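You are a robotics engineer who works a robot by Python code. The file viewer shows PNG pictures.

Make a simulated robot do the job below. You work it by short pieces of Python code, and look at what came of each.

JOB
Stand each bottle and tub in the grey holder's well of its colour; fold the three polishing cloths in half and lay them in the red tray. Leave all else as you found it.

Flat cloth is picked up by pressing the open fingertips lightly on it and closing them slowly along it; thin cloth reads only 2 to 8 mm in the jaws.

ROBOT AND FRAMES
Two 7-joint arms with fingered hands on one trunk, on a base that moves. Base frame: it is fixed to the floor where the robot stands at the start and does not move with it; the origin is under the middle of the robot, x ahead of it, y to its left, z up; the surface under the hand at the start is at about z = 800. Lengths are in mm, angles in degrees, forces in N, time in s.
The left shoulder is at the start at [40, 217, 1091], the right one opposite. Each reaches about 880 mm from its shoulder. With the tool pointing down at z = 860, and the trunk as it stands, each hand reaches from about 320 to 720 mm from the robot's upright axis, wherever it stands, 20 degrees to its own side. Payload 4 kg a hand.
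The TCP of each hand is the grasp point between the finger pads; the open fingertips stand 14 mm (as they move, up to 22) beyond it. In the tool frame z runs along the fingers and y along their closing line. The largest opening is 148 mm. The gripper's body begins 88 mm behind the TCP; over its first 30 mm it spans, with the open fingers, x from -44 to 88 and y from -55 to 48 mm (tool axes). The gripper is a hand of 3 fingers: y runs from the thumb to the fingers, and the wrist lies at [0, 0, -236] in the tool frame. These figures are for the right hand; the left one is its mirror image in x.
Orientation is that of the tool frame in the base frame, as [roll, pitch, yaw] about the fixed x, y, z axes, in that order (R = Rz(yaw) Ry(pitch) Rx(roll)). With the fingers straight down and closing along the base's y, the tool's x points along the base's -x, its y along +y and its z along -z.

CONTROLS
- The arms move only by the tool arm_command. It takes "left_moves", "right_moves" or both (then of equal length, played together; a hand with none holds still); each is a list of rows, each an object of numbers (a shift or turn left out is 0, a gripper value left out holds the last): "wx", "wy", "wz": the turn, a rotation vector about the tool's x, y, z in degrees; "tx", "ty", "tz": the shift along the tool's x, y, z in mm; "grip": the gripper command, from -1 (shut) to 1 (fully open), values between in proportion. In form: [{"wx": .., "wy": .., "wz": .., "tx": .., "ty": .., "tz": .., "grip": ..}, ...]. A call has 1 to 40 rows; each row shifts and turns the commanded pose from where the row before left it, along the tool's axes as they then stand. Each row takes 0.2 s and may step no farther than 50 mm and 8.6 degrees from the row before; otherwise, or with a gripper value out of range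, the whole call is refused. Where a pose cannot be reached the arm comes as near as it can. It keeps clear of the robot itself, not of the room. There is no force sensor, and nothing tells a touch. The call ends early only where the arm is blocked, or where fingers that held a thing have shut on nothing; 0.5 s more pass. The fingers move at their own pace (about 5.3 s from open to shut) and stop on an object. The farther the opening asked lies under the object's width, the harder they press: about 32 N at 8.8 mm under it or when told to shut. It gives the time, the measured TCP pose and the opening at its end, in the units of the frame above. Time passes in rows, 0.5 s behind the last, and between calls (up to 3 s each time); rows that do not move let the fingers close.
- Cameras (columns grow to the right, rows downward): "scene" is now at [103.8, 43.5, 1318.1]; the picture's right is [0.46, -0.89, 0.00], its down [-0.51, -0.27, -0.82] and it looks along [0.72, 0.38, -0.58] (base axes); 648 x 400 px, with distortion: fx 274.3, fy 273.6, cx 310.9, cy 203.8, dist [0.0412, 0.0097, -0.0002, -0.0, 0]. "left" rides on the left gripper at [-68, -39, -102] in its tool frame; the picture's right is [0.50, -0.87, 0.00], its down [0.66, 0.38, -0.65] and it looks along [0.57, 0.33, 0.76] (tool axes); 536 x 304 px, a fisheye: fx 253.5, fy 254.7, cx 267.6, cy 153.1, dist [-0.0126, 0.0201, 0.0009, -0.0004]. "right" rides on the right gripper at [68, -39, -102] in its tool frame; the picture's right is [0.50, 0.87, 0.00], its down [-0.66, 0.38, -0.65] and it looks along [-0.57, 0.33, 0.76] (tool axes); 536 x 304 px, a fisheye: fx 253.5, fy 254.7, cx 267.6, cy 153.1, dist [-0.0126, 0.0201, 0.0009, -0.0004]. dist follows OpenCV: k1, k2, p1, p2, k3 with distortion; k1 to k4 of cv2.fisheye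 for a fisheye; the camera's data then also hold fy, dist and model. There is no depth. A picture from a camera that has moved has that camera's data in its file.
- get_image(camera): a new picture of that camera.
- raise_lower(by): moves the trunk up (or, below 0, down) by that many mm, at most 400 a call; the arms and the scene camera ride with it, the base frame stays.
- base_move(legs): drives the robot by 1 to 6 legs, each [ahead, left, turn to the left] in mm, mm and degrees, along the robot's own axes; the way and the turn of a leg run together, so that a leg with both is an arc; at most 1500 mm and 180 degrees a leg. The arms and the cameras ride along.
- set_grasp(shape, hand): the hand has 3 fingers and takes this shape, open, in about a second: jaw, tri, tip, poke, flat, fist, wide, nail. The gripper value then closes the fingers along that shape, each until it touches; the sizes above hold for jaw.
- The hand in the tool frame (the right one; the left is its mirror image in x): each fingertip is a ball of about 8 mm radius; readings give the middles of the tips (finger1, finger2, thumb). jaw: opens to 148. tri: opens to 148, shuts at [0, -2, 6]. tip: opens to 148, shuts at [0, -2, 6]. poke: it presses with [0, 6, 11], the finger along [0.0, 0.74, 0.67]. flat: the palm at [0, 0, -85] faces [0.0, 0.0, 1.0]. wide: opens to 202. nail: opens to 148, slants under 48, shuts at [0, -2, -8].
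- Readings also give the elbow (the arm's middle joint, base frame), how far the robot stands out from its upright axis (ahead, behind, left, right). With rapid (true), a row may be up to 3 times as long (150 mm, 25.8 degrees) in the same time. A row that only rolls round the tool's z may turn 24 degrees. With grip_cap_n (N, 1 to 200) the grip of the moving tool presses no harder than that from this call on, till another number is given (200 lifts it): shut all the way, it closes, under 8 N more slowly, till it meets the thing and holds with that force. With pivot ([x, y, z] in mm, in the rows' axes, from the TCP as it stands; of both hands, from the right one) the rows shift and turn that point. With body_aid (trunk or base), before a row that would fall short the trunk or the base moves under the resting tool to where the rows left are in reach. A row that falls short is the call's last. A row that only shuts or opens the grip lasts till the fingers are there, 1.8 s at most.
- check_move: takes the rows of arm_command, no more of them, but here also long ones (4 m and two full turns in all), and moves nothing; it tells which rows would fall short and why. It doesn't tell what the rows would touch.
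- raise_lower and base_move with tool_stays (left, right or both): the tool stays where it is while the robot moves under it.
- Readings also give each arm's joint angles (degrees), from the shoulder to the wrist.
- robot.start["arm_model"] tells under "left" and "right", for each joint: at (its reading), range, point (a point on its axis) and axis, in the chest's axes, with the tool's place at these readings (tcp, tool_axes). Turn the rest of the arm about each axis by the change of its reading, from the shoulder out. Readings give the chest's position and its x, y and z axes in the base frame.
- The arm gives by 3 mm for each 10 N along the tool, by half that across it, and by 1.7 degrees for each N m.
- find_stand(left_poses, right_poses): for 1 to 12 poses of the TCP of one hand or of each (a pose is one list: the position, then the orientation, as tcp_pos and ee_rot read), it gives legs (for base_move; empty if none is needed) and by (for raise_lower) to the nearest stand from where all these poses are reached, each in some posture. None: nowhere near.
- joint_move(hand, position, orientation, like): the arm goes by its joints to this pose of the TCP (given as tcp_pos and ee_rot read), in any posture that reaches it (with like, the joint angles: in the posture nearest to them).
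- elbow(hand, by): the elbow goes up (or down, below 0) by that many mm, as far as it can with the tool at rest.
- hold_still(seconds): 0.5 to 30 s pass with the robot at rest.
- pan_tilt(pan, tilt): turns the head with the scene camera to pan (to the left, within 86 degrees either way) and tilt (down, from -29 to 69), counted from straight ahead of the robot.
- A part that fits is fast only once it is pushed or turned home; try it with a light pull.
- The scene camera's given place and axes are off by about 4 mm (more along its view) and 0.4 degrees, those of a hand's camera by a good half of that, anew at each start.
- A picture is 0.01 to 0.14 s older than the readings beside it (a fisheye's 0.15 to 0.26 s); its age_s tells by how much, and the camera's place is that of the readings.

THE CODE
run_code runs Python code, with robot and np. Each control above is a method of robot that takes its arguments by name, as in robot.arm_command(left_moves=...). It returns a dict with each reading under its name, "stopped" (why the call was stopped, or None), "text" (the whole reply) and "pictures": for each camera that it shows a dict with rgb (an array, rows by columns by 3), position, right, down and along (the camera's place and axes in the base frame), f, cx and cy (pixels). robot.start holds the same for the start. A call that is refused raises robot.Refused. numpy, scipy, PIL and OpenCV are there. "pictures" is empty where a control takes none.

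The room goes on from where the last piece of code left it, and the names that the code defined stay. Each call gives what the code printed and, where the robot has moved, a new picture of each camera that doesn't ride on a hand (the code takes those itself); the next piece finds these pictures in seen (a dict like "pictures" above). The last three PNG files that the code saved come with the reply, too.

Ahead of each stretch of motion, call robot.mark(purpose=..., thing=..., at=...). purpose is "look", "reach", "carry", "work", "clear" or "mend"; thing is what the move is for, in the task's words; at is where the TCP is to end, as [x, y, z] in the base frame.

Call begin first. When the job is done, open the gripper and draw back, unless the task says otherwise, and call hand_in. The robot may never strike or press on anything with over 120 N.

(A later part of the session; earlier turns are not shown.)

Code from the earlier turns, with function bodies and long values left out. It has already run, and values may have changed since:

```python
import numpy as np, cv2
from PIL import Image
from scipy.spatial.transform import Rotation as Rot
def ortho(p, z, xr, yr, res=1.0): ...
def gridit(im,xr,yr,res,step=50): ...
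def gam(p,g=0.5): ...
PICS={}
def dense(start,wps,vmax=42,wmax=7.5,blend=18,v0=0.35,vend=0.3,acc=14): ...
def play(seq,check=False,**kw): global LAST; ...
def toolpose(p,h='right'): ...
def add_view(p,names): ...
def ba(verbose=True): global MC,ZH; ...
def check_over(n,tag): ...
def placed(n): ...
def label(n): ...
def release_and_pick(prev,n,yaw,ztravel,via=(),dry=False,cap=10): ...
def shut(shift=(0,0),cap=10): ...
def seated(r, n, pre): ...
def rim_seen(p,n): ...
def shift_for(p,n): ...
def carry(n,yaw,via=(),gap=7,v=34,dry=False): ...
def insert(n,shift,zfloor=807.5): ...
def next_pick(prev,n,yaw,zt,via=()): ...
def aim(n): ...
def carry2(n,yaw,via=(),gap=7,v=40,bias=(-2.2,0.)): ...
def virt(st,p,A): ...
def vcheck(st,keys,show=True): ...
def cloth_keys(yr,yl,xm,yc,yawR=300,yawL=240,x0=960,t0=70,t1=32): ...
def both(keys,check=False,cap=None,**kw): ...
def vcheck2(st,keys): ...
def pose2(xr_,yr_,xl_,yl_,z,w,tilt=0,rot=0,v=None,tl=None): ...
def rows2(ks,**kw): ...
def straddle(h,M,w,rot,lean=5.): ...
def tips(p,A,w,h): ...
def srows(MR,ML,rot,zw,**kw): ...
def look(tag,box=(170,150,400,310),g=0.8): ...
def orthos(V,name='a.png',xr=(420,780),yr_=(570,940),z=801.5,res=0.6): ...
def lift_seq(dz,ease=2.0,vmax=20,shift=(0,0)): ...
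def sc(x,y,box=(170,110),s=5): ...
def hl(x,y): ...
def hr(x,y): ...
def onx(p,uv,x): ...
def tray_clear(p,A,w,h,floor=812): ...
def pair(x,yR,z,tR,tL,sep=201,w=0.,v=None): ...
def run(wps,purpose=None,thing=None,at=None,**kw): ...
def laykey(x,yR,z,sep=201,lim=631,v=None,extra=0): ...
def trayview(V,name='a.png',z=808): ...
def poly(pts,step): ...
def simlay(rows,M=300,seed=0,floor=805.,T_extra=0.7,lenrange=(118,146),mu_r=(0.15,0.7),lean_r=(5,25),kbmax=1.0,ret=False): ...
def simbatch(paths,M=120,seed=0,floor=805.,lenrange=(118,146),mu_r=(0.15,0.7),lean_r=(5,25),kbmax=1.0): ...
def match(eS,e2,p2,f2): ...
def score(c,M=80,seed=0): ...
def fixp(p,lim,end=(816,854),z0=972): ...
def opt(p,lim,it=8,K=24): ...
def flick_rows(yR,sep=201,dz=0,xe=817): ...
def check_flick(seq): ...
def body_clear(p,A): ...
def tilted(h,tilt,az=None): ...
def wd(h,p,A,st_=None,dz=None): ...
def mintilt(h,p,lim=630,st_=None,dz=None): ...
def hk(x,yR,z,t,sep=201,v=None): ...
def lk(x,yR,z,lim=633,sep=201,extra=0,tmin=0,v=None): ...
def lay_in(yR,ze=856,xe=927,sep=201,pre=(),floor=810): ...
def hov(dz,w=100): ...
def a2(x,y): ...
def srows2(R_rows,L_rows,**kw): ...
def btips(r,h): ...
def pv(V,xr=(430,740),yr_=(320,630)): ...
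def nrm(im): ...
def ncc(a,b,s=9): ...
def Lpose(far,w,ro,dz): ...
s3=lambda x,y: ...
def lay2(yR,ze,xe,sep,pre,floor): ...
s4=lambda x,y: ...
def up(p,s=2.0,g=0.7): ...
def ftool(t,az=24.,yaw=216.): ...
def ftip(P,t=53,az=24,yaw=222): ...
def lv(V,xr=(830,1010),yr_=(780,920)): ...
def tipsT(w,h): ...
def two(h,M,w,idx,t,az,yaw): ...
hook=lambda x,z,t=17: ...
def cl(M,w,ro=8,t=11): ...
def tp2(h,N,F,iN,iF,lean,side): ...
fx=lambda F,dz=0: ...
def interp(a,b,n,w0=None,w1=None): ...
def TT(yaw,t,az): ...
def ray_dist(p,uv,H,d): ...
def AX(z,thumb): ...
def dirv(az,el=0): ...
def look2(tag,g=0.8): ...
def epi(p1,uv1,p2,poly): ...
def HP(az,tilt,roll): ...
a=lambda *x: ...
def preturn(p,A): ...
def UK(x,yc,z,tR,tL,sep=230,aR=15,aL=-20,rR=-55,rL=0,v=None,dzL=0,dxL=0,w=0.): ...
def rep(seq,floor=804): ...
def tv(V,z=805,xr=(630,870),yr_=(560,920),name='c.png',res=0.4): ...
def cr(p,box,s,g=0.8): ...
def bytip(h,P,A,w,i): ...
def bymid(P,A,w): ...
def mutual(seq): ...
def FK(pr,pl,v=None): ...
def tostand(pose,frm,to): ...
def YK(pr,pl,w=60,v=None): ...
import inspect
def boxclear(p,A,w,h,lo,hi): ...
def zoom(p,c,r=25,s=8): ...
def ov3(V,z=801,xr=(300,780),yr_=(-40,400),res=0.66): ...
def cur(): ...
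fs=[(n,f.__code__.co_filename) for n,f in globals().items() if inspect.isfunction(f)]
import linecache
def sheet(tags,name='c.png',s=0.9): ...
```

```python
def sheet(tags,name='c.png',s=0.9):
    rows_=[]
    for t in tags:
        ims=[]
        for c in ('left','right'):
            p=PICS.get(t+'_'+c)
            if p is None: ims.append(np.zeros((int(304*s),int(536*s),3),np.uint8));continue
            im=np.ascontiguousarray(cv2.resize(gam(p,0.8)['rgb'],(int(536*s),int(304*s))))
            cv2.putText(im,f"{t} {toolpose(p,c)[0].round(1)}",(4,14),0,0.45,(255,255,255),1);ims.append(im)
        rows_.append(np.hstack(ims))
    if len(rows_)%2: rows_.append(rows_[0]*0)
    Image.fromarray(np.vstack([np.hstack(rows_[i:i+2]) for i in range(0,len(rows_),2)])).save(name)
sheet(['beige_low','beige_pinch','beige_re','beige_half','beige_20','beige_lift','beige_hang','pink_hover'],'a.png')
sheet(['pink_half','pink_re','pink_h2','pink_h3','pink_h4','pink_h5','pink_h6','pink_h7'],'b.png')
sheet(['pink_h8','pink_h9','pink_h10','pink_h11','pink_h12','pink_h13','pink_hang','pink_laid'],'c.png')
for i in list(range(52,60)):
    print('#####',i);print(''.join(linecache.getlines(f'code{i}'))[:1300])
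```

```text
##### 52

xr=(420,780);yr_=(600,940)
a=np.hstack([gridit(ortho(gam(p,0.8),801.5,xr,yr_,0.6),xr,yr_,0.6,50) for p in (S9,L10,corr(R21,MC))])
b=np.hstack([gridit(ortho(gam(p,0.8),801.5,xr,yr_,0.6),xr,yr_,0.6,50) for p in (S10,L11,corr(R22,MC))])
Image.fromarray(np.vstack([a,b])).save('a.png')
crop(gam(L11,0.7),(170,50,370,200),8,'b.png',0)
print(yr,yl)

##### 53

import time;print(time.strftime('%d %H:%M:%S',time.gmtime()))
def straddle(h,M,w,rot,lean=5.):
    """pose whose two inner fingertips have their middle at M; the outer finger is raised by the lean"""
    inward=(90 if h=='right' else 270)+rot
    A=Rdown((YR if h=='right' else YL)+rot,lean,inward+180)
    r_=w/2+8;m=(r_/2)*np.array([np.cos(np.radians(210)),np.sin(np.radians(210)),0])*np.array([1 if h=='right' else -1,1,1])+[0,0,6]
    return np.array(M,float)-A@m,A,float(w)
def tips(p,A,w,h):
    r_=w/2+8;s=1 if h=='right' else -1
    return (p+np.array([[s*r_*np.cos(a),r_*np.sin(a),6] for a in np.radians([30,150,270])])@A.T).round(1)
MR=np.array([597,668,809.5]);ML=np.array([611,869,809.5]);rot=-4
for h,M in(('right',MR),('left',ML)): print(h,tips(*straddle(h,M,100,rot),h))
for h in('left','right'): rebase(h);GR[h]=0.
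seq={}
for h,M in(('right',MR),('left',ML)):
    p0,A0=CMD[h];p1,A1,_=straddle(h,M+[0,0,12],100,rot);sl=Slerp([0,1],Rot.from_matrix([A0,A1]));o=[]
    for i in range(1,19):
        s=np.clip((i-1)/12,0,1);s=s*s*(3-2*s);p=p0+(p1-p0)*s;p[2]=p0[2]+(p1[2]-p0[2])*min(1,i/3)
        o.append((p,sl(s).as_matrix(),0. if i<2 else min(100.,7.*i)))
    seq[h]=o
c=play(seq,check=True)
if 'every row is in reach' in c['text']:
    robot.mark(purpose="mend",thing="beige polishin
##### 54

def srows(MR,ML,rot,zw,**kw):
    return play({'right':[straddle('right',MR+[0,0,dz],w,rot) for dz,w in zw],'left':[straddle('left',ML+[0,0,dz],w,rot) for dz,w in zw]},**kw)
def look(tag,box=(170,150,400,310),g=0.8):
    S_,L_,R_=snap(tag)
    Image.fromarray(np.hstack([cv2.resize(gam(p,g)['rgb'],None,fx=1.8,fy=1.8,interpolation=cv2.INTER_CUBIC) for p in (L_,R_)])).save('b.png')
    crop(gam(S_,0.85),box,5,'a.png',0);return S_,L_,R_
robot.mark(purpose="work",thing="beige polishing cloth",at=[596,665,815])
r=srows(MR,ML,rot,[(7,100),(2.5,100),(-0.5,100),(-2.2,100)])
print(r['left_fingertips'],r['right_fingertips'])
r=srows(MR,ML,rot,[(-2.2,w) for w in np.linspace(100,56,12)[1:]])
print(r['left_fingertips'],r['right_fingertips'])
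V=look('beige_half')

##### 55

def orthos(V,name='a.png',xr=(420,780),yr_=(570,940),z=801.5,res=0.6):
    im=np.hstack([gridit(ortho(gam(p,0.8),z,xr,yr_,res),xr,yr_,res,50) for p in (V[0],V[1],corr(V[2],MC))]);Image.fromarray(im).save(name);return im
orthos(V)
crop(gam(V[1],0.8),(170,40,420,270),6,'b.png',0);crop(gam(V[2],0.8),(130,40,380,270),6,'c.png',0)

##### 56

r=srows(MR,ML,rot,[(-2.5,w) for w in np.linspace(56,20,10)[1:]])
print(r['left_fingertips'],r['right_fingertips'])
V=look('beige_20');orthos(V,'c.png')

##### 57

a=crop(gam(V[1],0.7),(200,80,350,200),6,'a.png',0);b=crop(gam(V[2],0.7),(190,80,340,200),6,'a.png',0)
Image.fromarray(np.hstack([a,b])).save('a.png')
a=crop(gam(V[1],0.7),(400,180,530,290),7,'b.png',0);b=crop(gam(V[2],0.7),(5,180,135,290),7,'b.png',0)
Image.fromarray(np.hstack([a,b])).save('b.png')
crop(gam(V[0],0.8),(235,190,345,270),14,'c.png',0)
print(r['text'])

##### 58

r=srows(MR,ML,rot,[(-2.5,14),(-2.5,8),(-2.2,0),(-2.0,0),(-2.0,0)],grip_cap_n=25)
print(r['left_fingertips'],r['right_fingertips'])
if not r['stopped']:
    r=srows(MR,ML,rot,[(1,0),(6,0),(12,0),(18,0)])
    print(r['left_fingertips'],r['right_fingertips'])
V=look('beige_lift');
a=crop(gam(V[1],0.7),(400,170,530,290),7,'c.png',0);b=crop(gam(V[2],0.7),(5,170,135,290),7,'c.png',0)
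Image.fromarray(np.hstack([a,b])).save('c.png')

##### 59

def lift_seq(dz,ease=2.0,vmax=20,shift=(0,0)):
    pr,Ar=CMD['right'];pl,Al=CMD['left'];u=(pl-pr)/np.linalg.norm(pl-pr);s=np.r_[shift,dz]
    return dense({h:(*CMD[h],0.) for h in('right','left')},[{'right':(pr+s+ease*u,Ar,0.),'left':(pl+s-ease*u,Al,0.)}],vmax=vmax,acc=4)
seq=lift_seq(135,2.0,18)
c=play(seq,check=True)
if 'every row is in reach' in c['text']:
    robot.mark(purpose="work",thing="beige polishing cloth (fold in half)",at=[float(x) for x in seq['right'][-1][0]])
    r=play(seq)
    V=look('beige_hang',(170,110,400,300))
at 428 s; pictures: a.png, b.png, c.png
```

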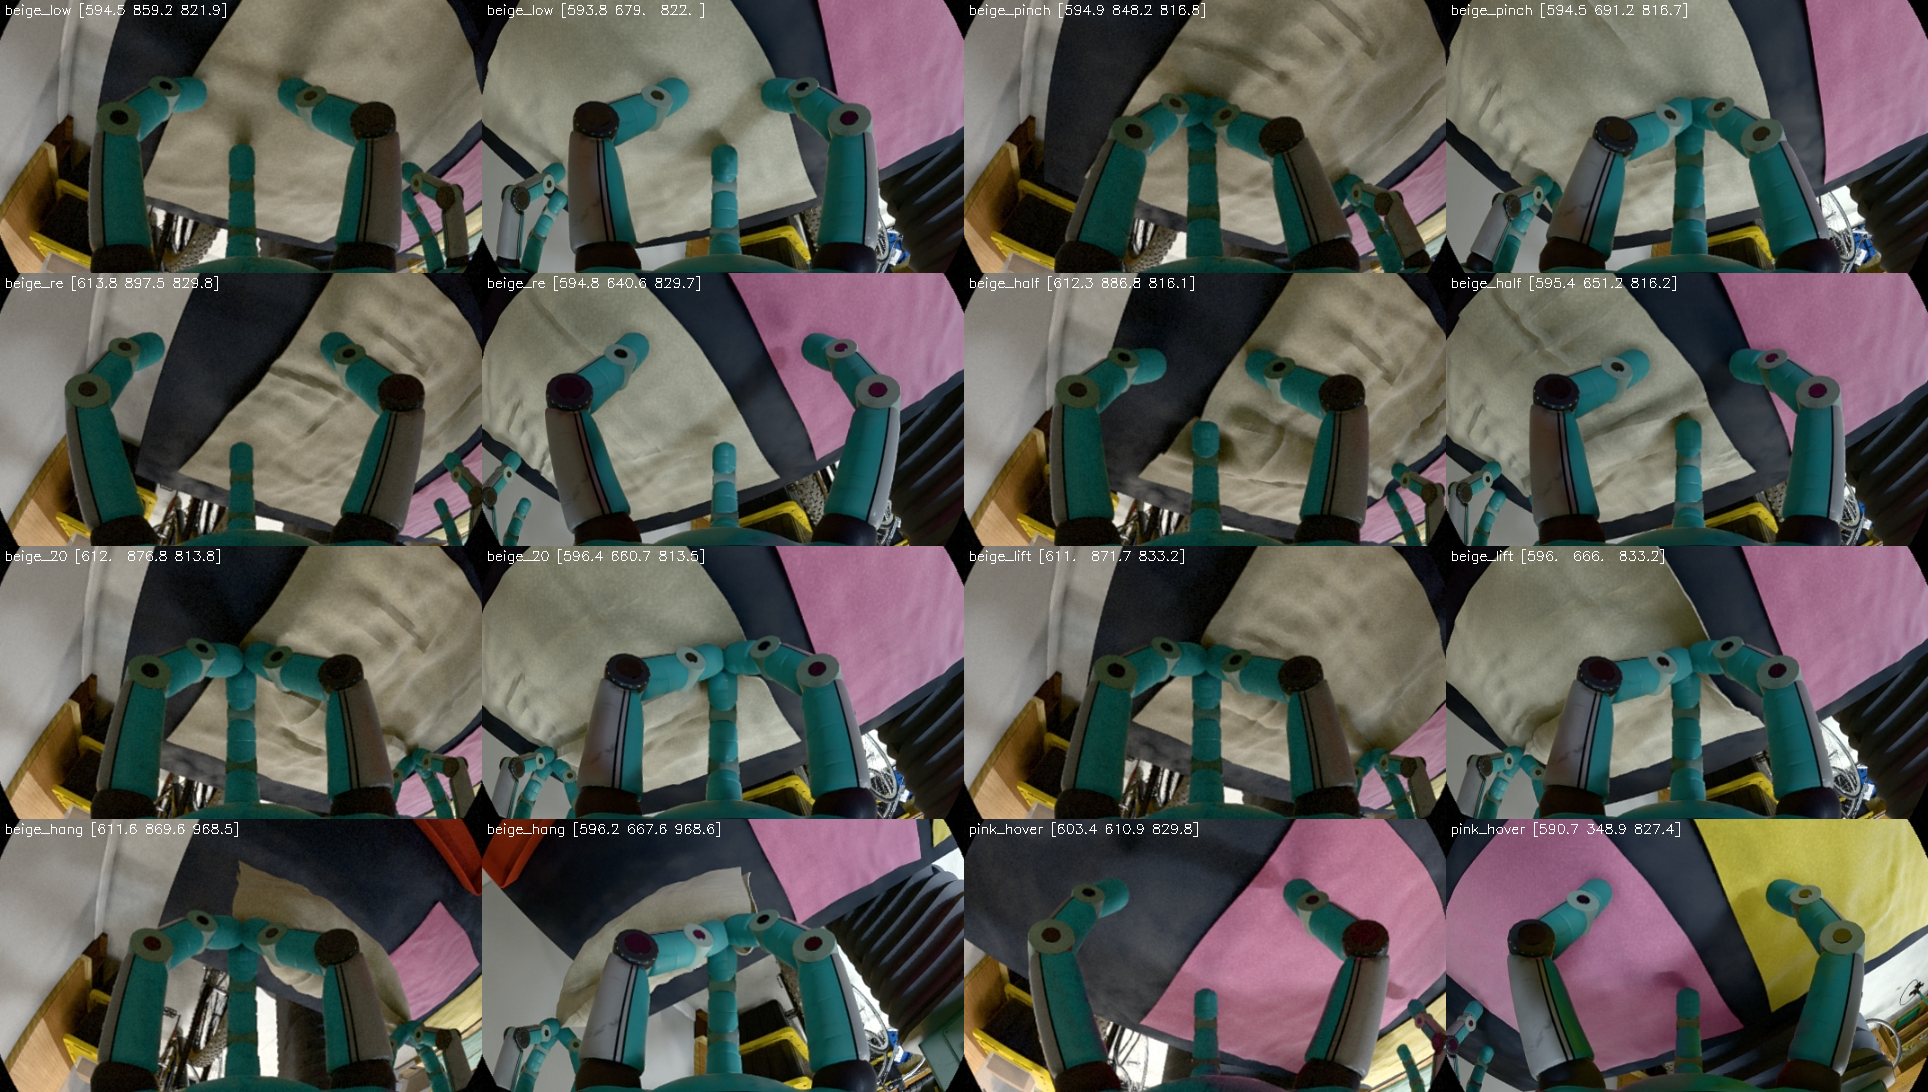

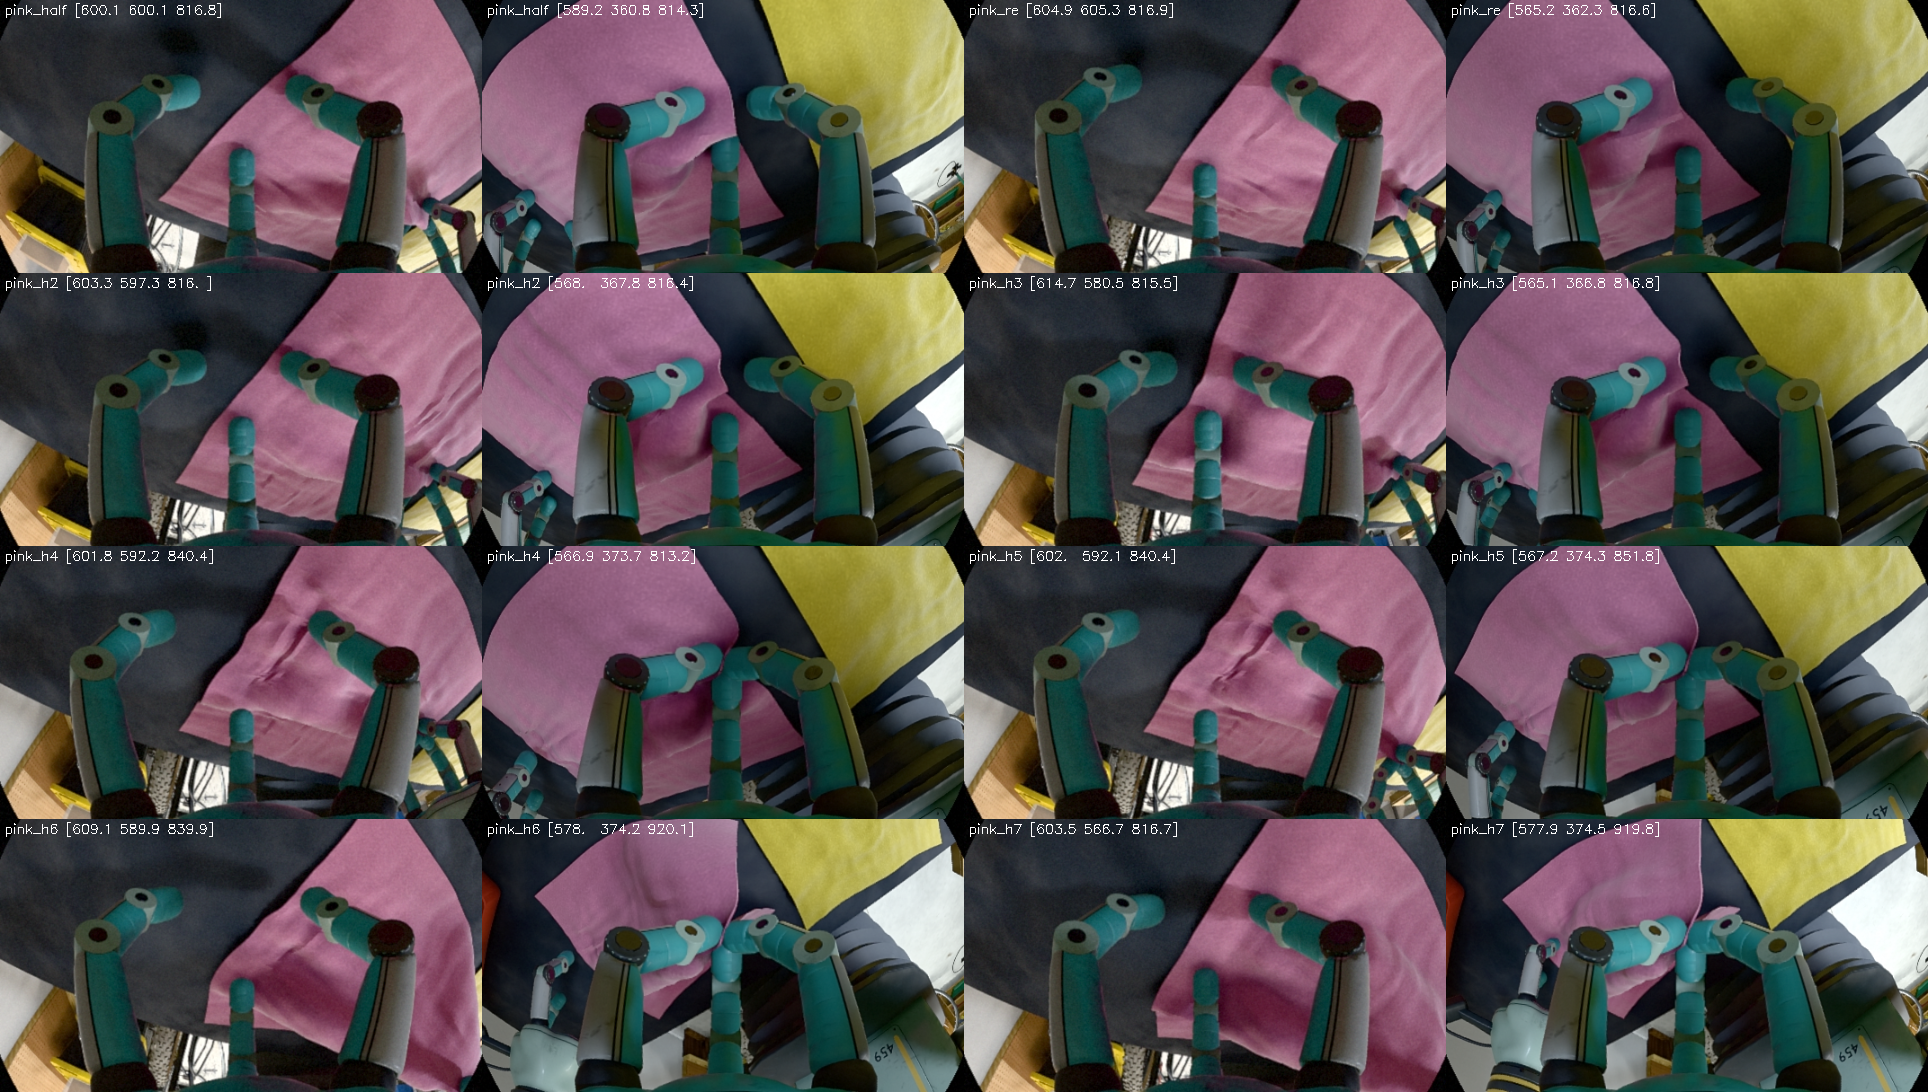

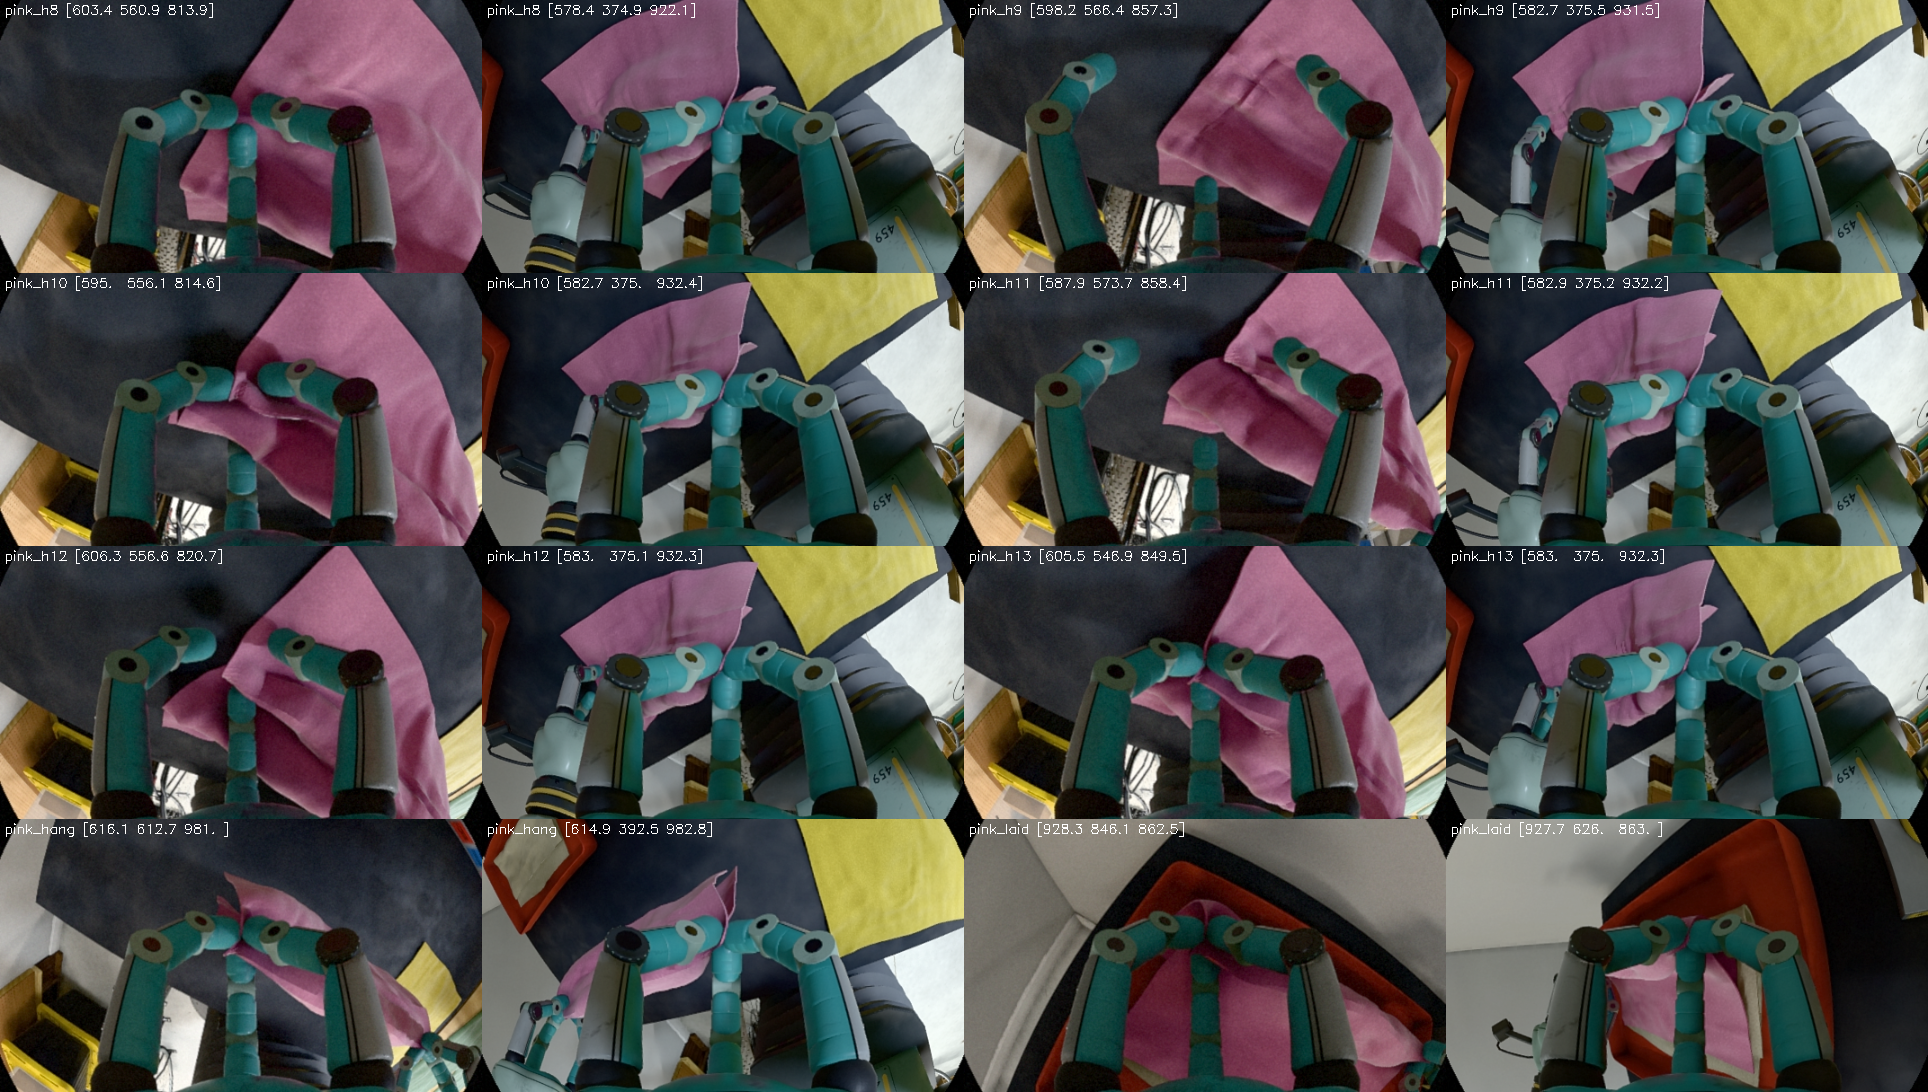

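```python
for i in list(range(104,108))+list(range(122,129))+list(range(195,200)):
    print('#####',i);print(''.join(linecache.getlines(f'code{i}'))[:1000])
xr=(400,780);yr_=(20,380)
Image.fromarray(np.hstack([gridit(ortho(gam(PICS[t+'_scene'],0.8),801,xr,yr_,0.6),xr,yr_,0.6,20) for t in ('c32','c33','c35')])).save('c.png')
```

```text
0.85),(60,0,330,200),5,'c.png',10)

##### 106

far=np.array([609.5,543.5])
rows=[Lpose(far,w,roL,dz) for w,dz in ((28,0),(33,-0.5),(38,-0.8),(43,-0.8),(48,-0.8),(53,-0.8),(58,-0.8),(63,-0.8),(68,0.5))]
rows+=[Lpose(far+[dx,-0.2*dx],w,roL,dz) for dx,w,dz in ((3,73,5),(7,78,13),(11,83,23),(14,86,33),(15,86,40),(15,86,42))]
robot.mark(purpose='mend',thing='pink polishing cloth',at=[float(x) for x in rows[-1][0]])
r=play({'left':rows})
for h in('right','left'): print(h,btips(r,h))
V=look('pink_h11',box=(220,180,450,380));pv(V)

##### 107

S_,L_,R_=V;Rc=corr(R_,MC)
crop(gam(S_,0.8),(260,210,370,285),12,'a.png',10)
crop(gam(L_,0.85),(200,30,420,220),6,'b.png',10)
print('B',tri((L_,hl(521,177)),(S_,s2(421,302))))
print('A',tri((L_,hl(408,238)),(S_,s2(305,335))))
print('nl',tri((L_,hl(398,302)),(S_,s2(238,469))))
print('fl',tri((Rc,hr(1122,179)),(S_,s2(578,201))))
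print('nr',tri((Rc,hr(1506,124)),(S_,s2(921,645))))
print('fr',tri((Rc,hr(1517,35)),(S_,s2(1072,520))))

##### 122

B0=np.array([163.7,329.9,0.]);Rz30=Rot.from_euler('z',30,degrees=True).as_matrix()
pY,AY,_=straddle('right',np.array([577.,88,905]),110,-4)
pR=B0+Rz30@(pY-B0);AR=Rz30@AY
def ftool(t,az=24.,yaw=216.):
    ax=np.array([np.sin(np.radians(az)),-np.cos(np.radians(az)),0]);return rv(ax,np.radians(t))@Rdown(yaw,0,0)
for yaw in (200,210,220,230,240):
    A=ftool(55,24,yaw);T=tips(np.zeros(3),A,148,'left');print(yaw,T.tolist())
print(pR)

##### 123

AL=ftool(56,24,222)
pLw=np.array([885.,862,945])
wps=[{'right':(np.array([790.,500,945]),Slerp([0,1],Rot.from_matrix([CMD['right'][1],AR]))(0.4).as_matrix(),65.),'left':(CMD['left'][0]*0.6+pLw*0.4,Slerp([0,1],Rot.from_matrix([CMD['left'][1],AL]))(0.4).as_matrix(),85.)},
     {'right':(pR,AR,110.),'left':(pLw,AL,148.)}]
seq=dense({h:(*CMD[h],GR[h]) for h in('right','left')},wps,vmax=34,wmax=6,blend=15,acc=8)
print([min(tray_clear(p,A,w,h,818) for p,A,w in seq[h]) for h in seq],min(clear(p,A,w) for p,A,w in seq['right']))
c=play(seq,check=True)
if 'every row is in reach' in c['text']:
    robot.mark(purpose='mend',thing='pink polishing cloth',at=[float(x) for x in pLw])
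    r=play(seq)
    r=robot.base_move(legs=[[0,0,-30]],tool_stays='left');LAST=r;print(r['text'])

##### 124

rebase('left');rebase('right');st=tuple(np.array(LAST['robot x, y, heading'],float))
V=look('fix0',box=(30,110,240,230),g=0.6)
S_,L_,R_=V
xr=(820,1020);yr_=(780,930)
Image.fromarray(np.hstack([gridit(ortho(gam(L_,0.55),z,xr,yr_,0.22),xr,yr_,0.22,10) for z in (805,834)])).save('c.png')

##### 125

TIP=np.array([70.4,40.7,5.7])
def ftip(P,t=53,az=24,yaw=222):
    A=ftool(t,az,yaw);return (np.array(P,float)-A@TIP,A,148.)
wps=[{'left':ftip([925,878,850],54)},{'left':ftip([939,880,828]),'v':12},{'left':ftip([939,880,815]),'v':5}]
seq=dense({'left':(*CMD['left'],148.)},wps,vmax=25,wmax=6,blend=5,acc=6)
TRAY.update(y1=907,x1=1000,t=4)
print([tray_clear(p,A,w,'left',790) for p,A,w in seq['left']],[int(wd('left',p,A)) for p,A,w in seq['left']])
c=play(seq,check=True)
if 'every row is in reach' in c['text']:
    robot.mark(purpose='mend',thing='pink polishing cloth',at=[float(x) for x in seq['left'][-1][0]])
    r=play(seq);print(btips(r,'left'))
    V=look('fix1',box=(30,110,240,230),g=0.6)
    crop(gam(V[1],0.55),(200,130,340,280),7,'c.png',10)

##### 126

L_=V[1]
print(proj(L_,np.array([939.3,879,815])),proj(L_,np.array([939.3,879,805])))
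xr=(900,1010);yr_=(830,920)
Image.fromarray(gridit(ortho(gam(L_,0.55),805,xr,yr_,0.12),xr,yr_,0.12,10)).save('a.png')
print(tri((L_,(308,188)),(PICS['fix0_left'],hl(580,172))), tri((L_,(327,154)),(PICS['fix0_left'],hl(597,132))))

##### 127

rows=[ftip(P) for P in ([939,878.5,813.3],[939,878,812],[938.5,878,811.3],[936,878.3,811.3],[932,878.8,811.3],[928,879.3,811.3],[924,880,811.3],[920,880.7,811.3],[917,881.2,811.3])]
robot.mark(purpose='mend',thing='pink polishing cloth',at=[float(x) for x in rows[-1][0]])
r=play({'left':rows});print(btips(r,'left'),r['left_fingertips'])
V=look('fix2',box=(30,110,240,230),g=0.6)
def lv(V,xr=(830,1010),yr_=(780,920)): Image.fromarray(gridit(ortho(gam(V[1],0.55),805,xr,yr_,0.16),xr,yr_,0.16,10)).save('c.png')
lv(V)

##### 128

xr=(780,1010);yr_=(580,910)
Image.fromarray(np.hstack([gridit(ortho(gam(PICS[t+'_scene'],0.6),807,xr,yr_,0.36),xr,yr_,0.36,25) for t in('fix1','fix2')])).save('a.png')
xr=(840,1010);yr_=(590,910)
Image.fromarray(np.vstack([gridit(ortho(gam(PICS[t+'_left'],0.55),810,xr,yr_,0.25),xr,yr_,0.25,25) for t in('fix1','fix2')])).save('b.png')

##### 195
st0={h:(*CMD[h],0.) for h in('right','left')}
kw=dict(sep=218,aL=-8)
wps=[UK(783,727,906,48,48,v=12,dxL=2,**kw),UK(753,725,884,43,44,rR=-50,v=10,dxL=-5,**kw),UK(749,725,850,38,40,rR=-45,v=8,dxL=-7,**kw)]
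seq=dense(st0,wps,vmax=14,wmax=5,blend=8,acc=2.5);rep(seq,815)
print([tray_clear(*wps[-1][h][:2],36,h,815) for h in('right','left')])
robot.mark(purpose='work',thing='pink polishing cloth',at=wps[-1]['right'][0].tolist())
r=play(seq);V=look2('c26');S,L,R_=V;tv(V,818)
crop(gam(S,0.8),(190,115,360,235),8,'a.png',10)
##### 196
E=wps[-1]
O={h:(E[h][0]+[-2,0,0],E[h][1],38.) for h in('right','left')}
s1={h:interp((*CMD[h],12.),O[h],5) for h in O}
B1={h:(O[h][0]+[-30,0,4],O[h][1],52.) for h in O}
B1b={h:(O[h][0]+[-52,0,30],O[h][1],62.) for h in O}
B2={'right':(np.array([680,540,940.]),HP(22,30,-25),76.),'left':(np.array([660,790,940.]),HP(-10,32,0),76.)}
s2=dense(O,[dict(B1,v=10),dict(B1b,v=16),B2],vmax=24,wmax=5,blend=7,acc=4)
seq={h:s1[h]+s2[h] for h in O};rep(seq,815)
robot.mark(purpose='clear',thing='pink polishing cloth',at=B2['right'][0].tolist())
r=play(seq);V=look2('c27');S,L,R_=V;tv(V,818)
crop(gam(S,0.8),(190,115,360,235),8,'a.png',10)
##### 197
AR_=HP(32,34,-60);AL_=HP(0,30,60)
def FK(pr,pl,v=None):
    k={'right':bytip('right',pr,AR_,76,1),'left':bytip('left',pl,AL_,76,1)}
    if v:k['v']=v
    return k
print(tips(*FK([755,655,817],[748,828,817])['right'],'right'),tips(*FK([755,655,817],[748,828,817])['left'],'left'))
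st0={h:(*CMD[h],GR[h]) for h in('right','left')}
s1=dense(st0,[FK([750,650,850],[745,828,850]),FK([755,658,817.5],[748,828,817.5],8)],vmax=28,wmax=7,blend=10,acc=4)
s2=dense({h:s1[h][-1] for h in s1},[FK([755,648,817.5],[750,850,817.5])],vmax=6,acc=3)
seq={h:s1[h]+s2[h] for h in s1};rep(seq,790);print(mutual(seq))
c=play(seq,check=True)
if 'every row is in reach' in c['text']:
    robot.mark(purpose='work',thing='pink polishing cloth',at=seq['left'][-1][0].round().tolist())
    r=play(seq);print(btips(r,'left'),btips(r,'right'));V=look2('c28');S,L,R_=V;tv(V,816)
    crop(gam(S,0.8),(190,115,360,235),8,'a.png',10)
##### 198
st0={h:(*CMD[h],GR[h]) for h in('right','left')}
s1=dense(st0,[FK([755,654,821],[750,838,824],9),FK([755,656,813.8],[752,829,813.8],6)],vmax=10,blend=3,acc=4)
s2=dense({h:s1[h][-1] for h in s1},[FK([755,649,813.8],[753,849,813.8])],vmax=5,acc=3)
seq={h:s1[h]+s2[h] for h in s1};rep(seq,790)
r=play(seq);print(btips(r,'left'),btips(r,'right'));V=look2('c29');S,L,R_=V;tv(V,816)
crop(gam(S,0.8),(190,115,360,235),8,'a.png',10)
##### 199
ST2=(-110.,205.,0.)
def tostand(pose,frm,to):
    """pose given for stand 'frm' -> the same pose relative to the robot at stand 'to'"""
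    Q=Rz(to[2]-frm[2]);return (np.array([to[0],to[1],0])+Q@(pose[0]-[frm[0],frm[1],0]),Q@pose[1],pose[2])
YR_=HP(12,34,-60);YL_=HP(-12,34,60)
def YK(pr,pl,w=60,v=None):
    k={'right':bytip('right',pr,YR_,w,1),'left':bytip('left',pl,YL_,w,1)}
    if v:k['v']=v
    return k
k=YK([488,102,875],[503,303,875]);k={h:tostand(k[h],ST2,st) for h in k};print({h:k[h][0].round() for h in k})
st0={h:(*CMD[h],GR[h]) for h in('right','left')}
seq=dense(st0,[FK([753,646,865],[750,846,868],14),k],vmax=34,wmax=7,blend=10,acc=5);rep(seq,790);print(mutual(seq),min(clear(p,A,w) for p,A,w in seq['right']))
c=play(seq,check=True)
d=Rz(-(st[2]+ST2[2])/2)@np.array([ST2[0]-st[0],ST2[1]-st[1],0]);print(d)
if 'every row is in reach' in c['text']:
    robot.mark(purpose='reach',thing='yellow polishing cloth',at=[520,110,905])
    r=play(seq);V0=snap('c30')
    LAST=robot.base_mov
at 428 s; pictures: c.png
```

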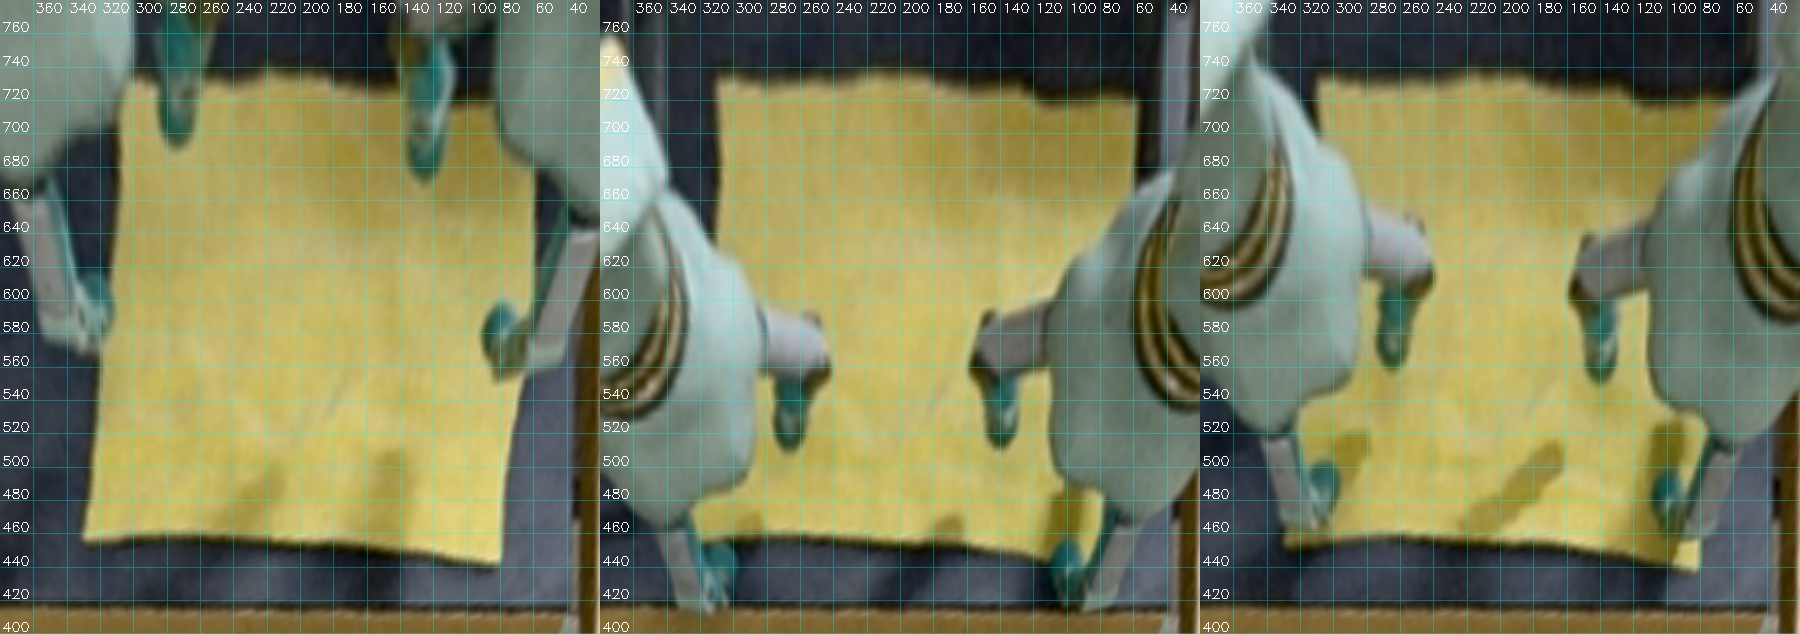

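```python
def VK(cr_,cl_,z,w=100,aR=25,aL=-25,v=None):
    k={'right':bymid((*cr_,z),HP(aR,0,-60),w),'left':bymid((*cl_,z),HP(aL,0,60),w)}
    if v:k['v']=v
    return k
for aR,aL in ((25,-25),(35,-35),(45,-45)):
    K=VK((515,118),(540,280),816,aR=aR,aL=aL)
    for h in K: print(h,tips(*K[h],h).tolist(),round(wd(h,*K[h][:2])))
    up_=YK((478,102,826),(488,304,826),v=14)
    K1=VK((515,118),(540,280),830,aR=aR,aL=aL)
    s1=dense(cur(),[up_,K1,dict(K,v=8)],vmax=30,wmax=6,blend=6,acc=6)
    print(mutual(s1),[min(tips(*k,h)[:,2].min() for k in s1[h][1:]) for h in s1])
    K2=VK((515-56,118),(540-72,280),806,aR=aR,aL=aL)
    s2=dense({h:s1[h][-1] for h in s1},[K2],vmax=30)
    play({h:s1[h]+s2[h] for h in s1},check=True)
```

```text
right [[562.5, 84.7, 816.0], [462.4, 93.5, 816.0], [520.1, 175.8, 816.0]] 610
left [[587.5, 313.3, 816.0], [487.4, 304.5, 816.0], [545.1, 222.2, 816.0]] 635
17 [np.float64(816.0), np.float64(816.0)]
18 rows; every row is in reach
left fingertips at the last pose, as now bent (base frame): [[499.0, 301.0, 806.0], [435.0, 295.0, 806.0], [471.0, 242.0, 806.0]]
right fingertips at the last pose, as now bent (base frame): [[490.0, 96.0, 806.0], [426.0, 103.0, 806.0], [462.0, 157.0, 806.0]]
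right [[567.6, 93.5, 816.0], [467.5, 84.7, 816.0], [509.9, 175.8, 816.0]] 610
left [[592.6, 304.5, 816.0], [492.5, 313.3, 816.0], [534.9, 222.2, 816.0]] 635
17 [np.float64(816.0), np.float64(816.0)]
19 rows; every row is in reach
left fingertips at the last pose, as now bent (base frame): [[502.0, 296.0, 806.0], [438.0, 300.0, 806.0], [464.0, 242.0, 806.0]]
right fingertips at the last pose, as now bent (base frame): [[493.0, 102.0, 806.0], [429.0, 97.0, 806.0], [455.0, 157.0, 806.0]]
right [[571.0, 103.0, 816.0], [474.0, 77.0, 816.0], [500.0, 174.0, 816.0]] 610
left [[596.0, 295.0, 816.0], [499.0, 321.0, 816.0], [525.0, 224.0, 816.0]] 635
1 [np.float64(816.0), np.float64(816.0)]
20 rows; every row is in reach
left fingertips at the last pose, as now bent (base frame): [[504.0, 289.0, 806.0], [442.0, 305.0, 806.0], [458.0, 243.0, 806.0]]
right fingertips at the last pose, as now bent (base frame): [[496.0, 108.0, 806.0], [433.0, 92.0, 806.0], [449.0, 155.0, 806.0]]
at 428 s; pictures: scene
```

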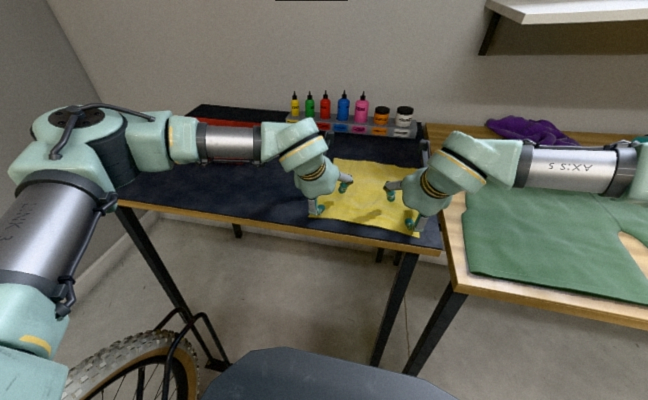

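```python
cR,cL=np.array([517.,117]),np.array([538.,278])
K=VK(cR,cL,815)
s1=dense(cur(),[YK((478,102,824),(488,304,824),v=14),VK(cR,cL,829),dict(K,v=8)],vmax=28,wmax=5.5,blend=6,acc=6)
print(mutual(s1))
c=play(s1,check=True)
if 'every row is in reach' in c['text']:
    robot.mark(purpose='mend',thing='yellow polishing cloth',at=K['right'][0].round().tolist())
    r=play(s1);print(btips(r,'left'),btips(r,'right'),r['left_fingertips'],r['right_fingertips'])
    V=look2('c36');ov3(V)
```

```text
14
14 rows; every row is in reach
left fingertips at the last pose, as now bent (base frame): [[569.0, 299.0, 815.0], [505.0, 293.0, 815.0], [541.0, 240.0, 815.0]]
right fingertips at the last pose, as now bent (base frame): [[548.0, 95.0, 815.0], [484.0, 102.0, 815.0], [520.0, 156.0, 815.0]]
t 431.8 14 rows left at [537.5 278.  821.6] off [-0.5  0.   0.6] ang [-0.2 -0.2 -0. ] w 99.0 q [99, 3, -108, 40, -103, 103, -82] elb [286.0, 414.0, 1071.0] chest [-111.0, 205.0, 1020.2]
t 431.8 14 rows right at [516.4 116.8 820.9] off [-0.6 -0.2 -0.1] ang [ 0.2 -0.1 -0.1] w 99.8 q [102, 9, -112, 54, -99, 98, -74] elb [282.0, -43.0, 1089.0] chest [-111.0, 205.0, 1020.2]
[[584.0, 311.0, 816.3], [485.3, 302.6, 815.2], [542.3, 220.6, 815.4]] [[564.0, 83.8, 814.9], [464.5, 91.9, 814.3], [521.7, 174.6, 815.4]] [[-49.2, 28.8, 5.4], [49.9, 29.1, 6.1], [0.2, -57.6, 6.4]] [[50.3, 28.7, 6.0], [-49.5, 29.4, 6.4], [0.1, -58.0, 5.7]]
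at 432 s; pictures: scene, b.png, a.png
```

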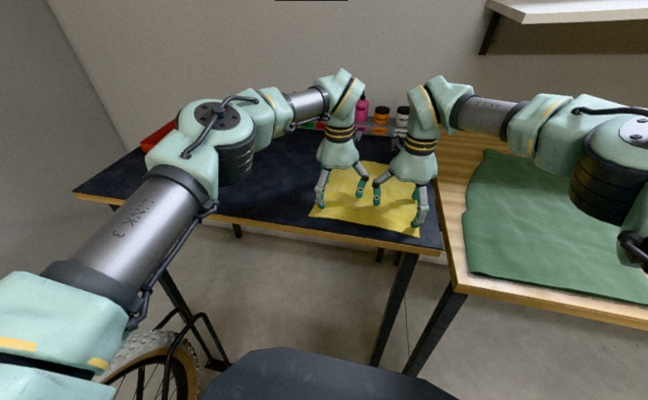

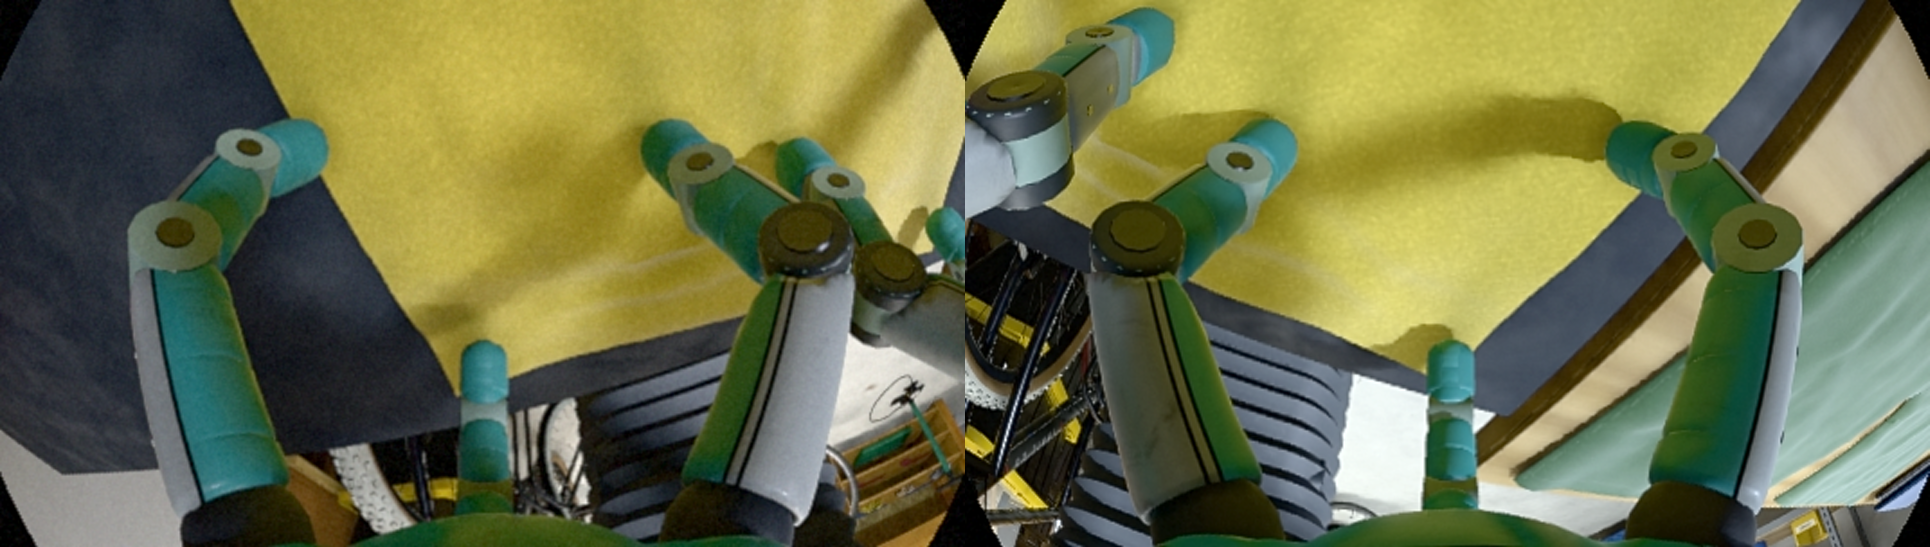

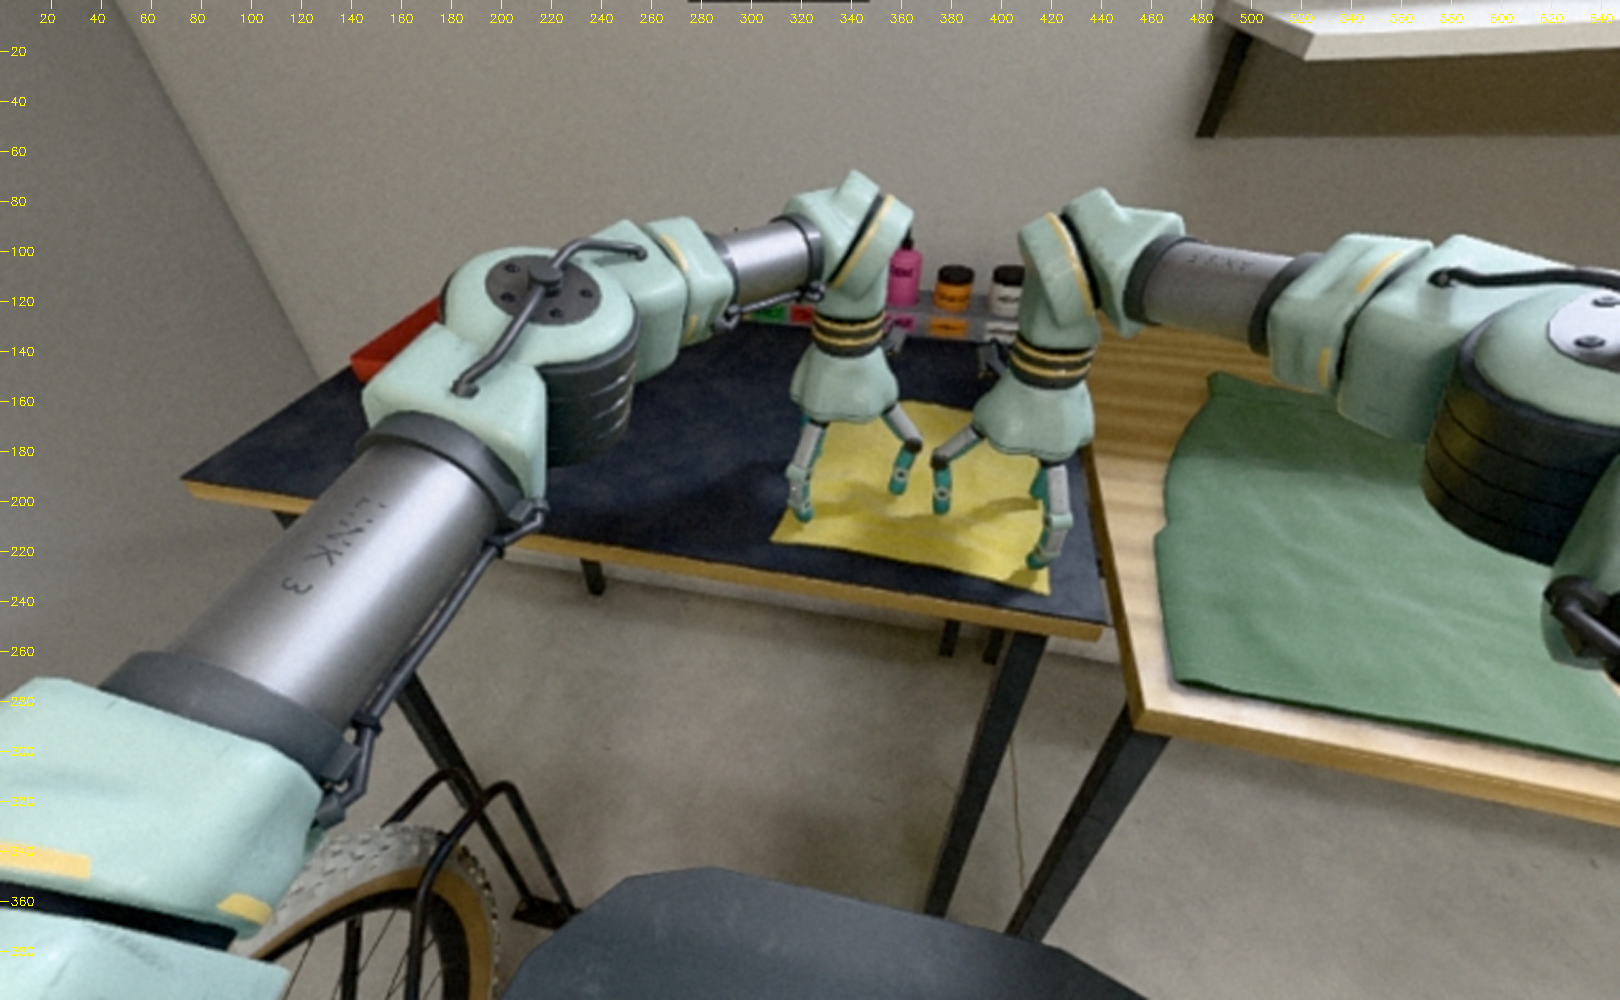

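```python
Rt=Rot.from_euler('y',0.7,degrees=True).as_matrix()
def VK2(dR,dL,z,w=100,v=None):
    k={'right':bymid((cR[0]+dR,cR[1],z),Rt@HP(25,0,-60),w),'left':bymid((cL[0]+dL,cL[1],z-0.5),Rt@HP(-25,0,60),w)}
    if v:k['v']=v
    return k
print(tips(*VK2(0,0,806)['right'],'right'))
ks=[VK2(0,0,z) for z in (811,807.5,805.8,805.6)]+[VK2(-0.8*d,-d,805.6) for d in (2,5,9,13,17,21,25)]
seq={h:[k[h] for k in ks] for h in ('left','right')}
robot.mark(purpose='work',thing='yellow polishing cloth',at=VK2(-54,-70,805.6)['right'][0].round().tolist())
r=play(seq);print(btips(r,'left'),btips(r,'right'),r['left_fingertips'],r['right_fingertips'])
V=look2('c37');ov3(V)
```

```text
[[564.5  83.7 805.4]
 [464.4  92.5 806.6]
 [522.1 174.8 805.9]]
t 434.6 11 rows left at [513.4 278.  814.3] off [0.3 0.  3.2] ang [ 0.1 -0.6 -0.3] w 102.5 q [100, 8, -107, 53, -104, 101, -74] elb [285.0, 444.0, 1075.0] chest [-111.7, 205.0, 1020.2]
t 434.6 11 rows right at [497.5 116.9 815.4] off [ 0.4 -0.1  3.8] ang [-0.3 -0.4  0.2] w 101.1 q [103, 12, -111, 61, -99, 97, -69] elb [280.0, -59.1, 1091.0] chest [-111.7, 205.0, 1020.2]
[[562.3, 311.8, 807.9], [456.9, 303.5, 808.3], [517.9, 220.6, 807.8]] [[546.3, 83.9, 808.9], [445.0, 92.9, 810.0], [503.1, 169.0, 809.2]] [[-51.5, 29.7, 6.4], [54.2, 30.0, 6.1], [0.2, -57.6, 6.4]] [[51.4, 28.8, 6.4], [-50.3, 28.3, 5.8], [1.3, -52.4, 5.9]]
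at 435 s; pictures: scene, b.png, a.png
```

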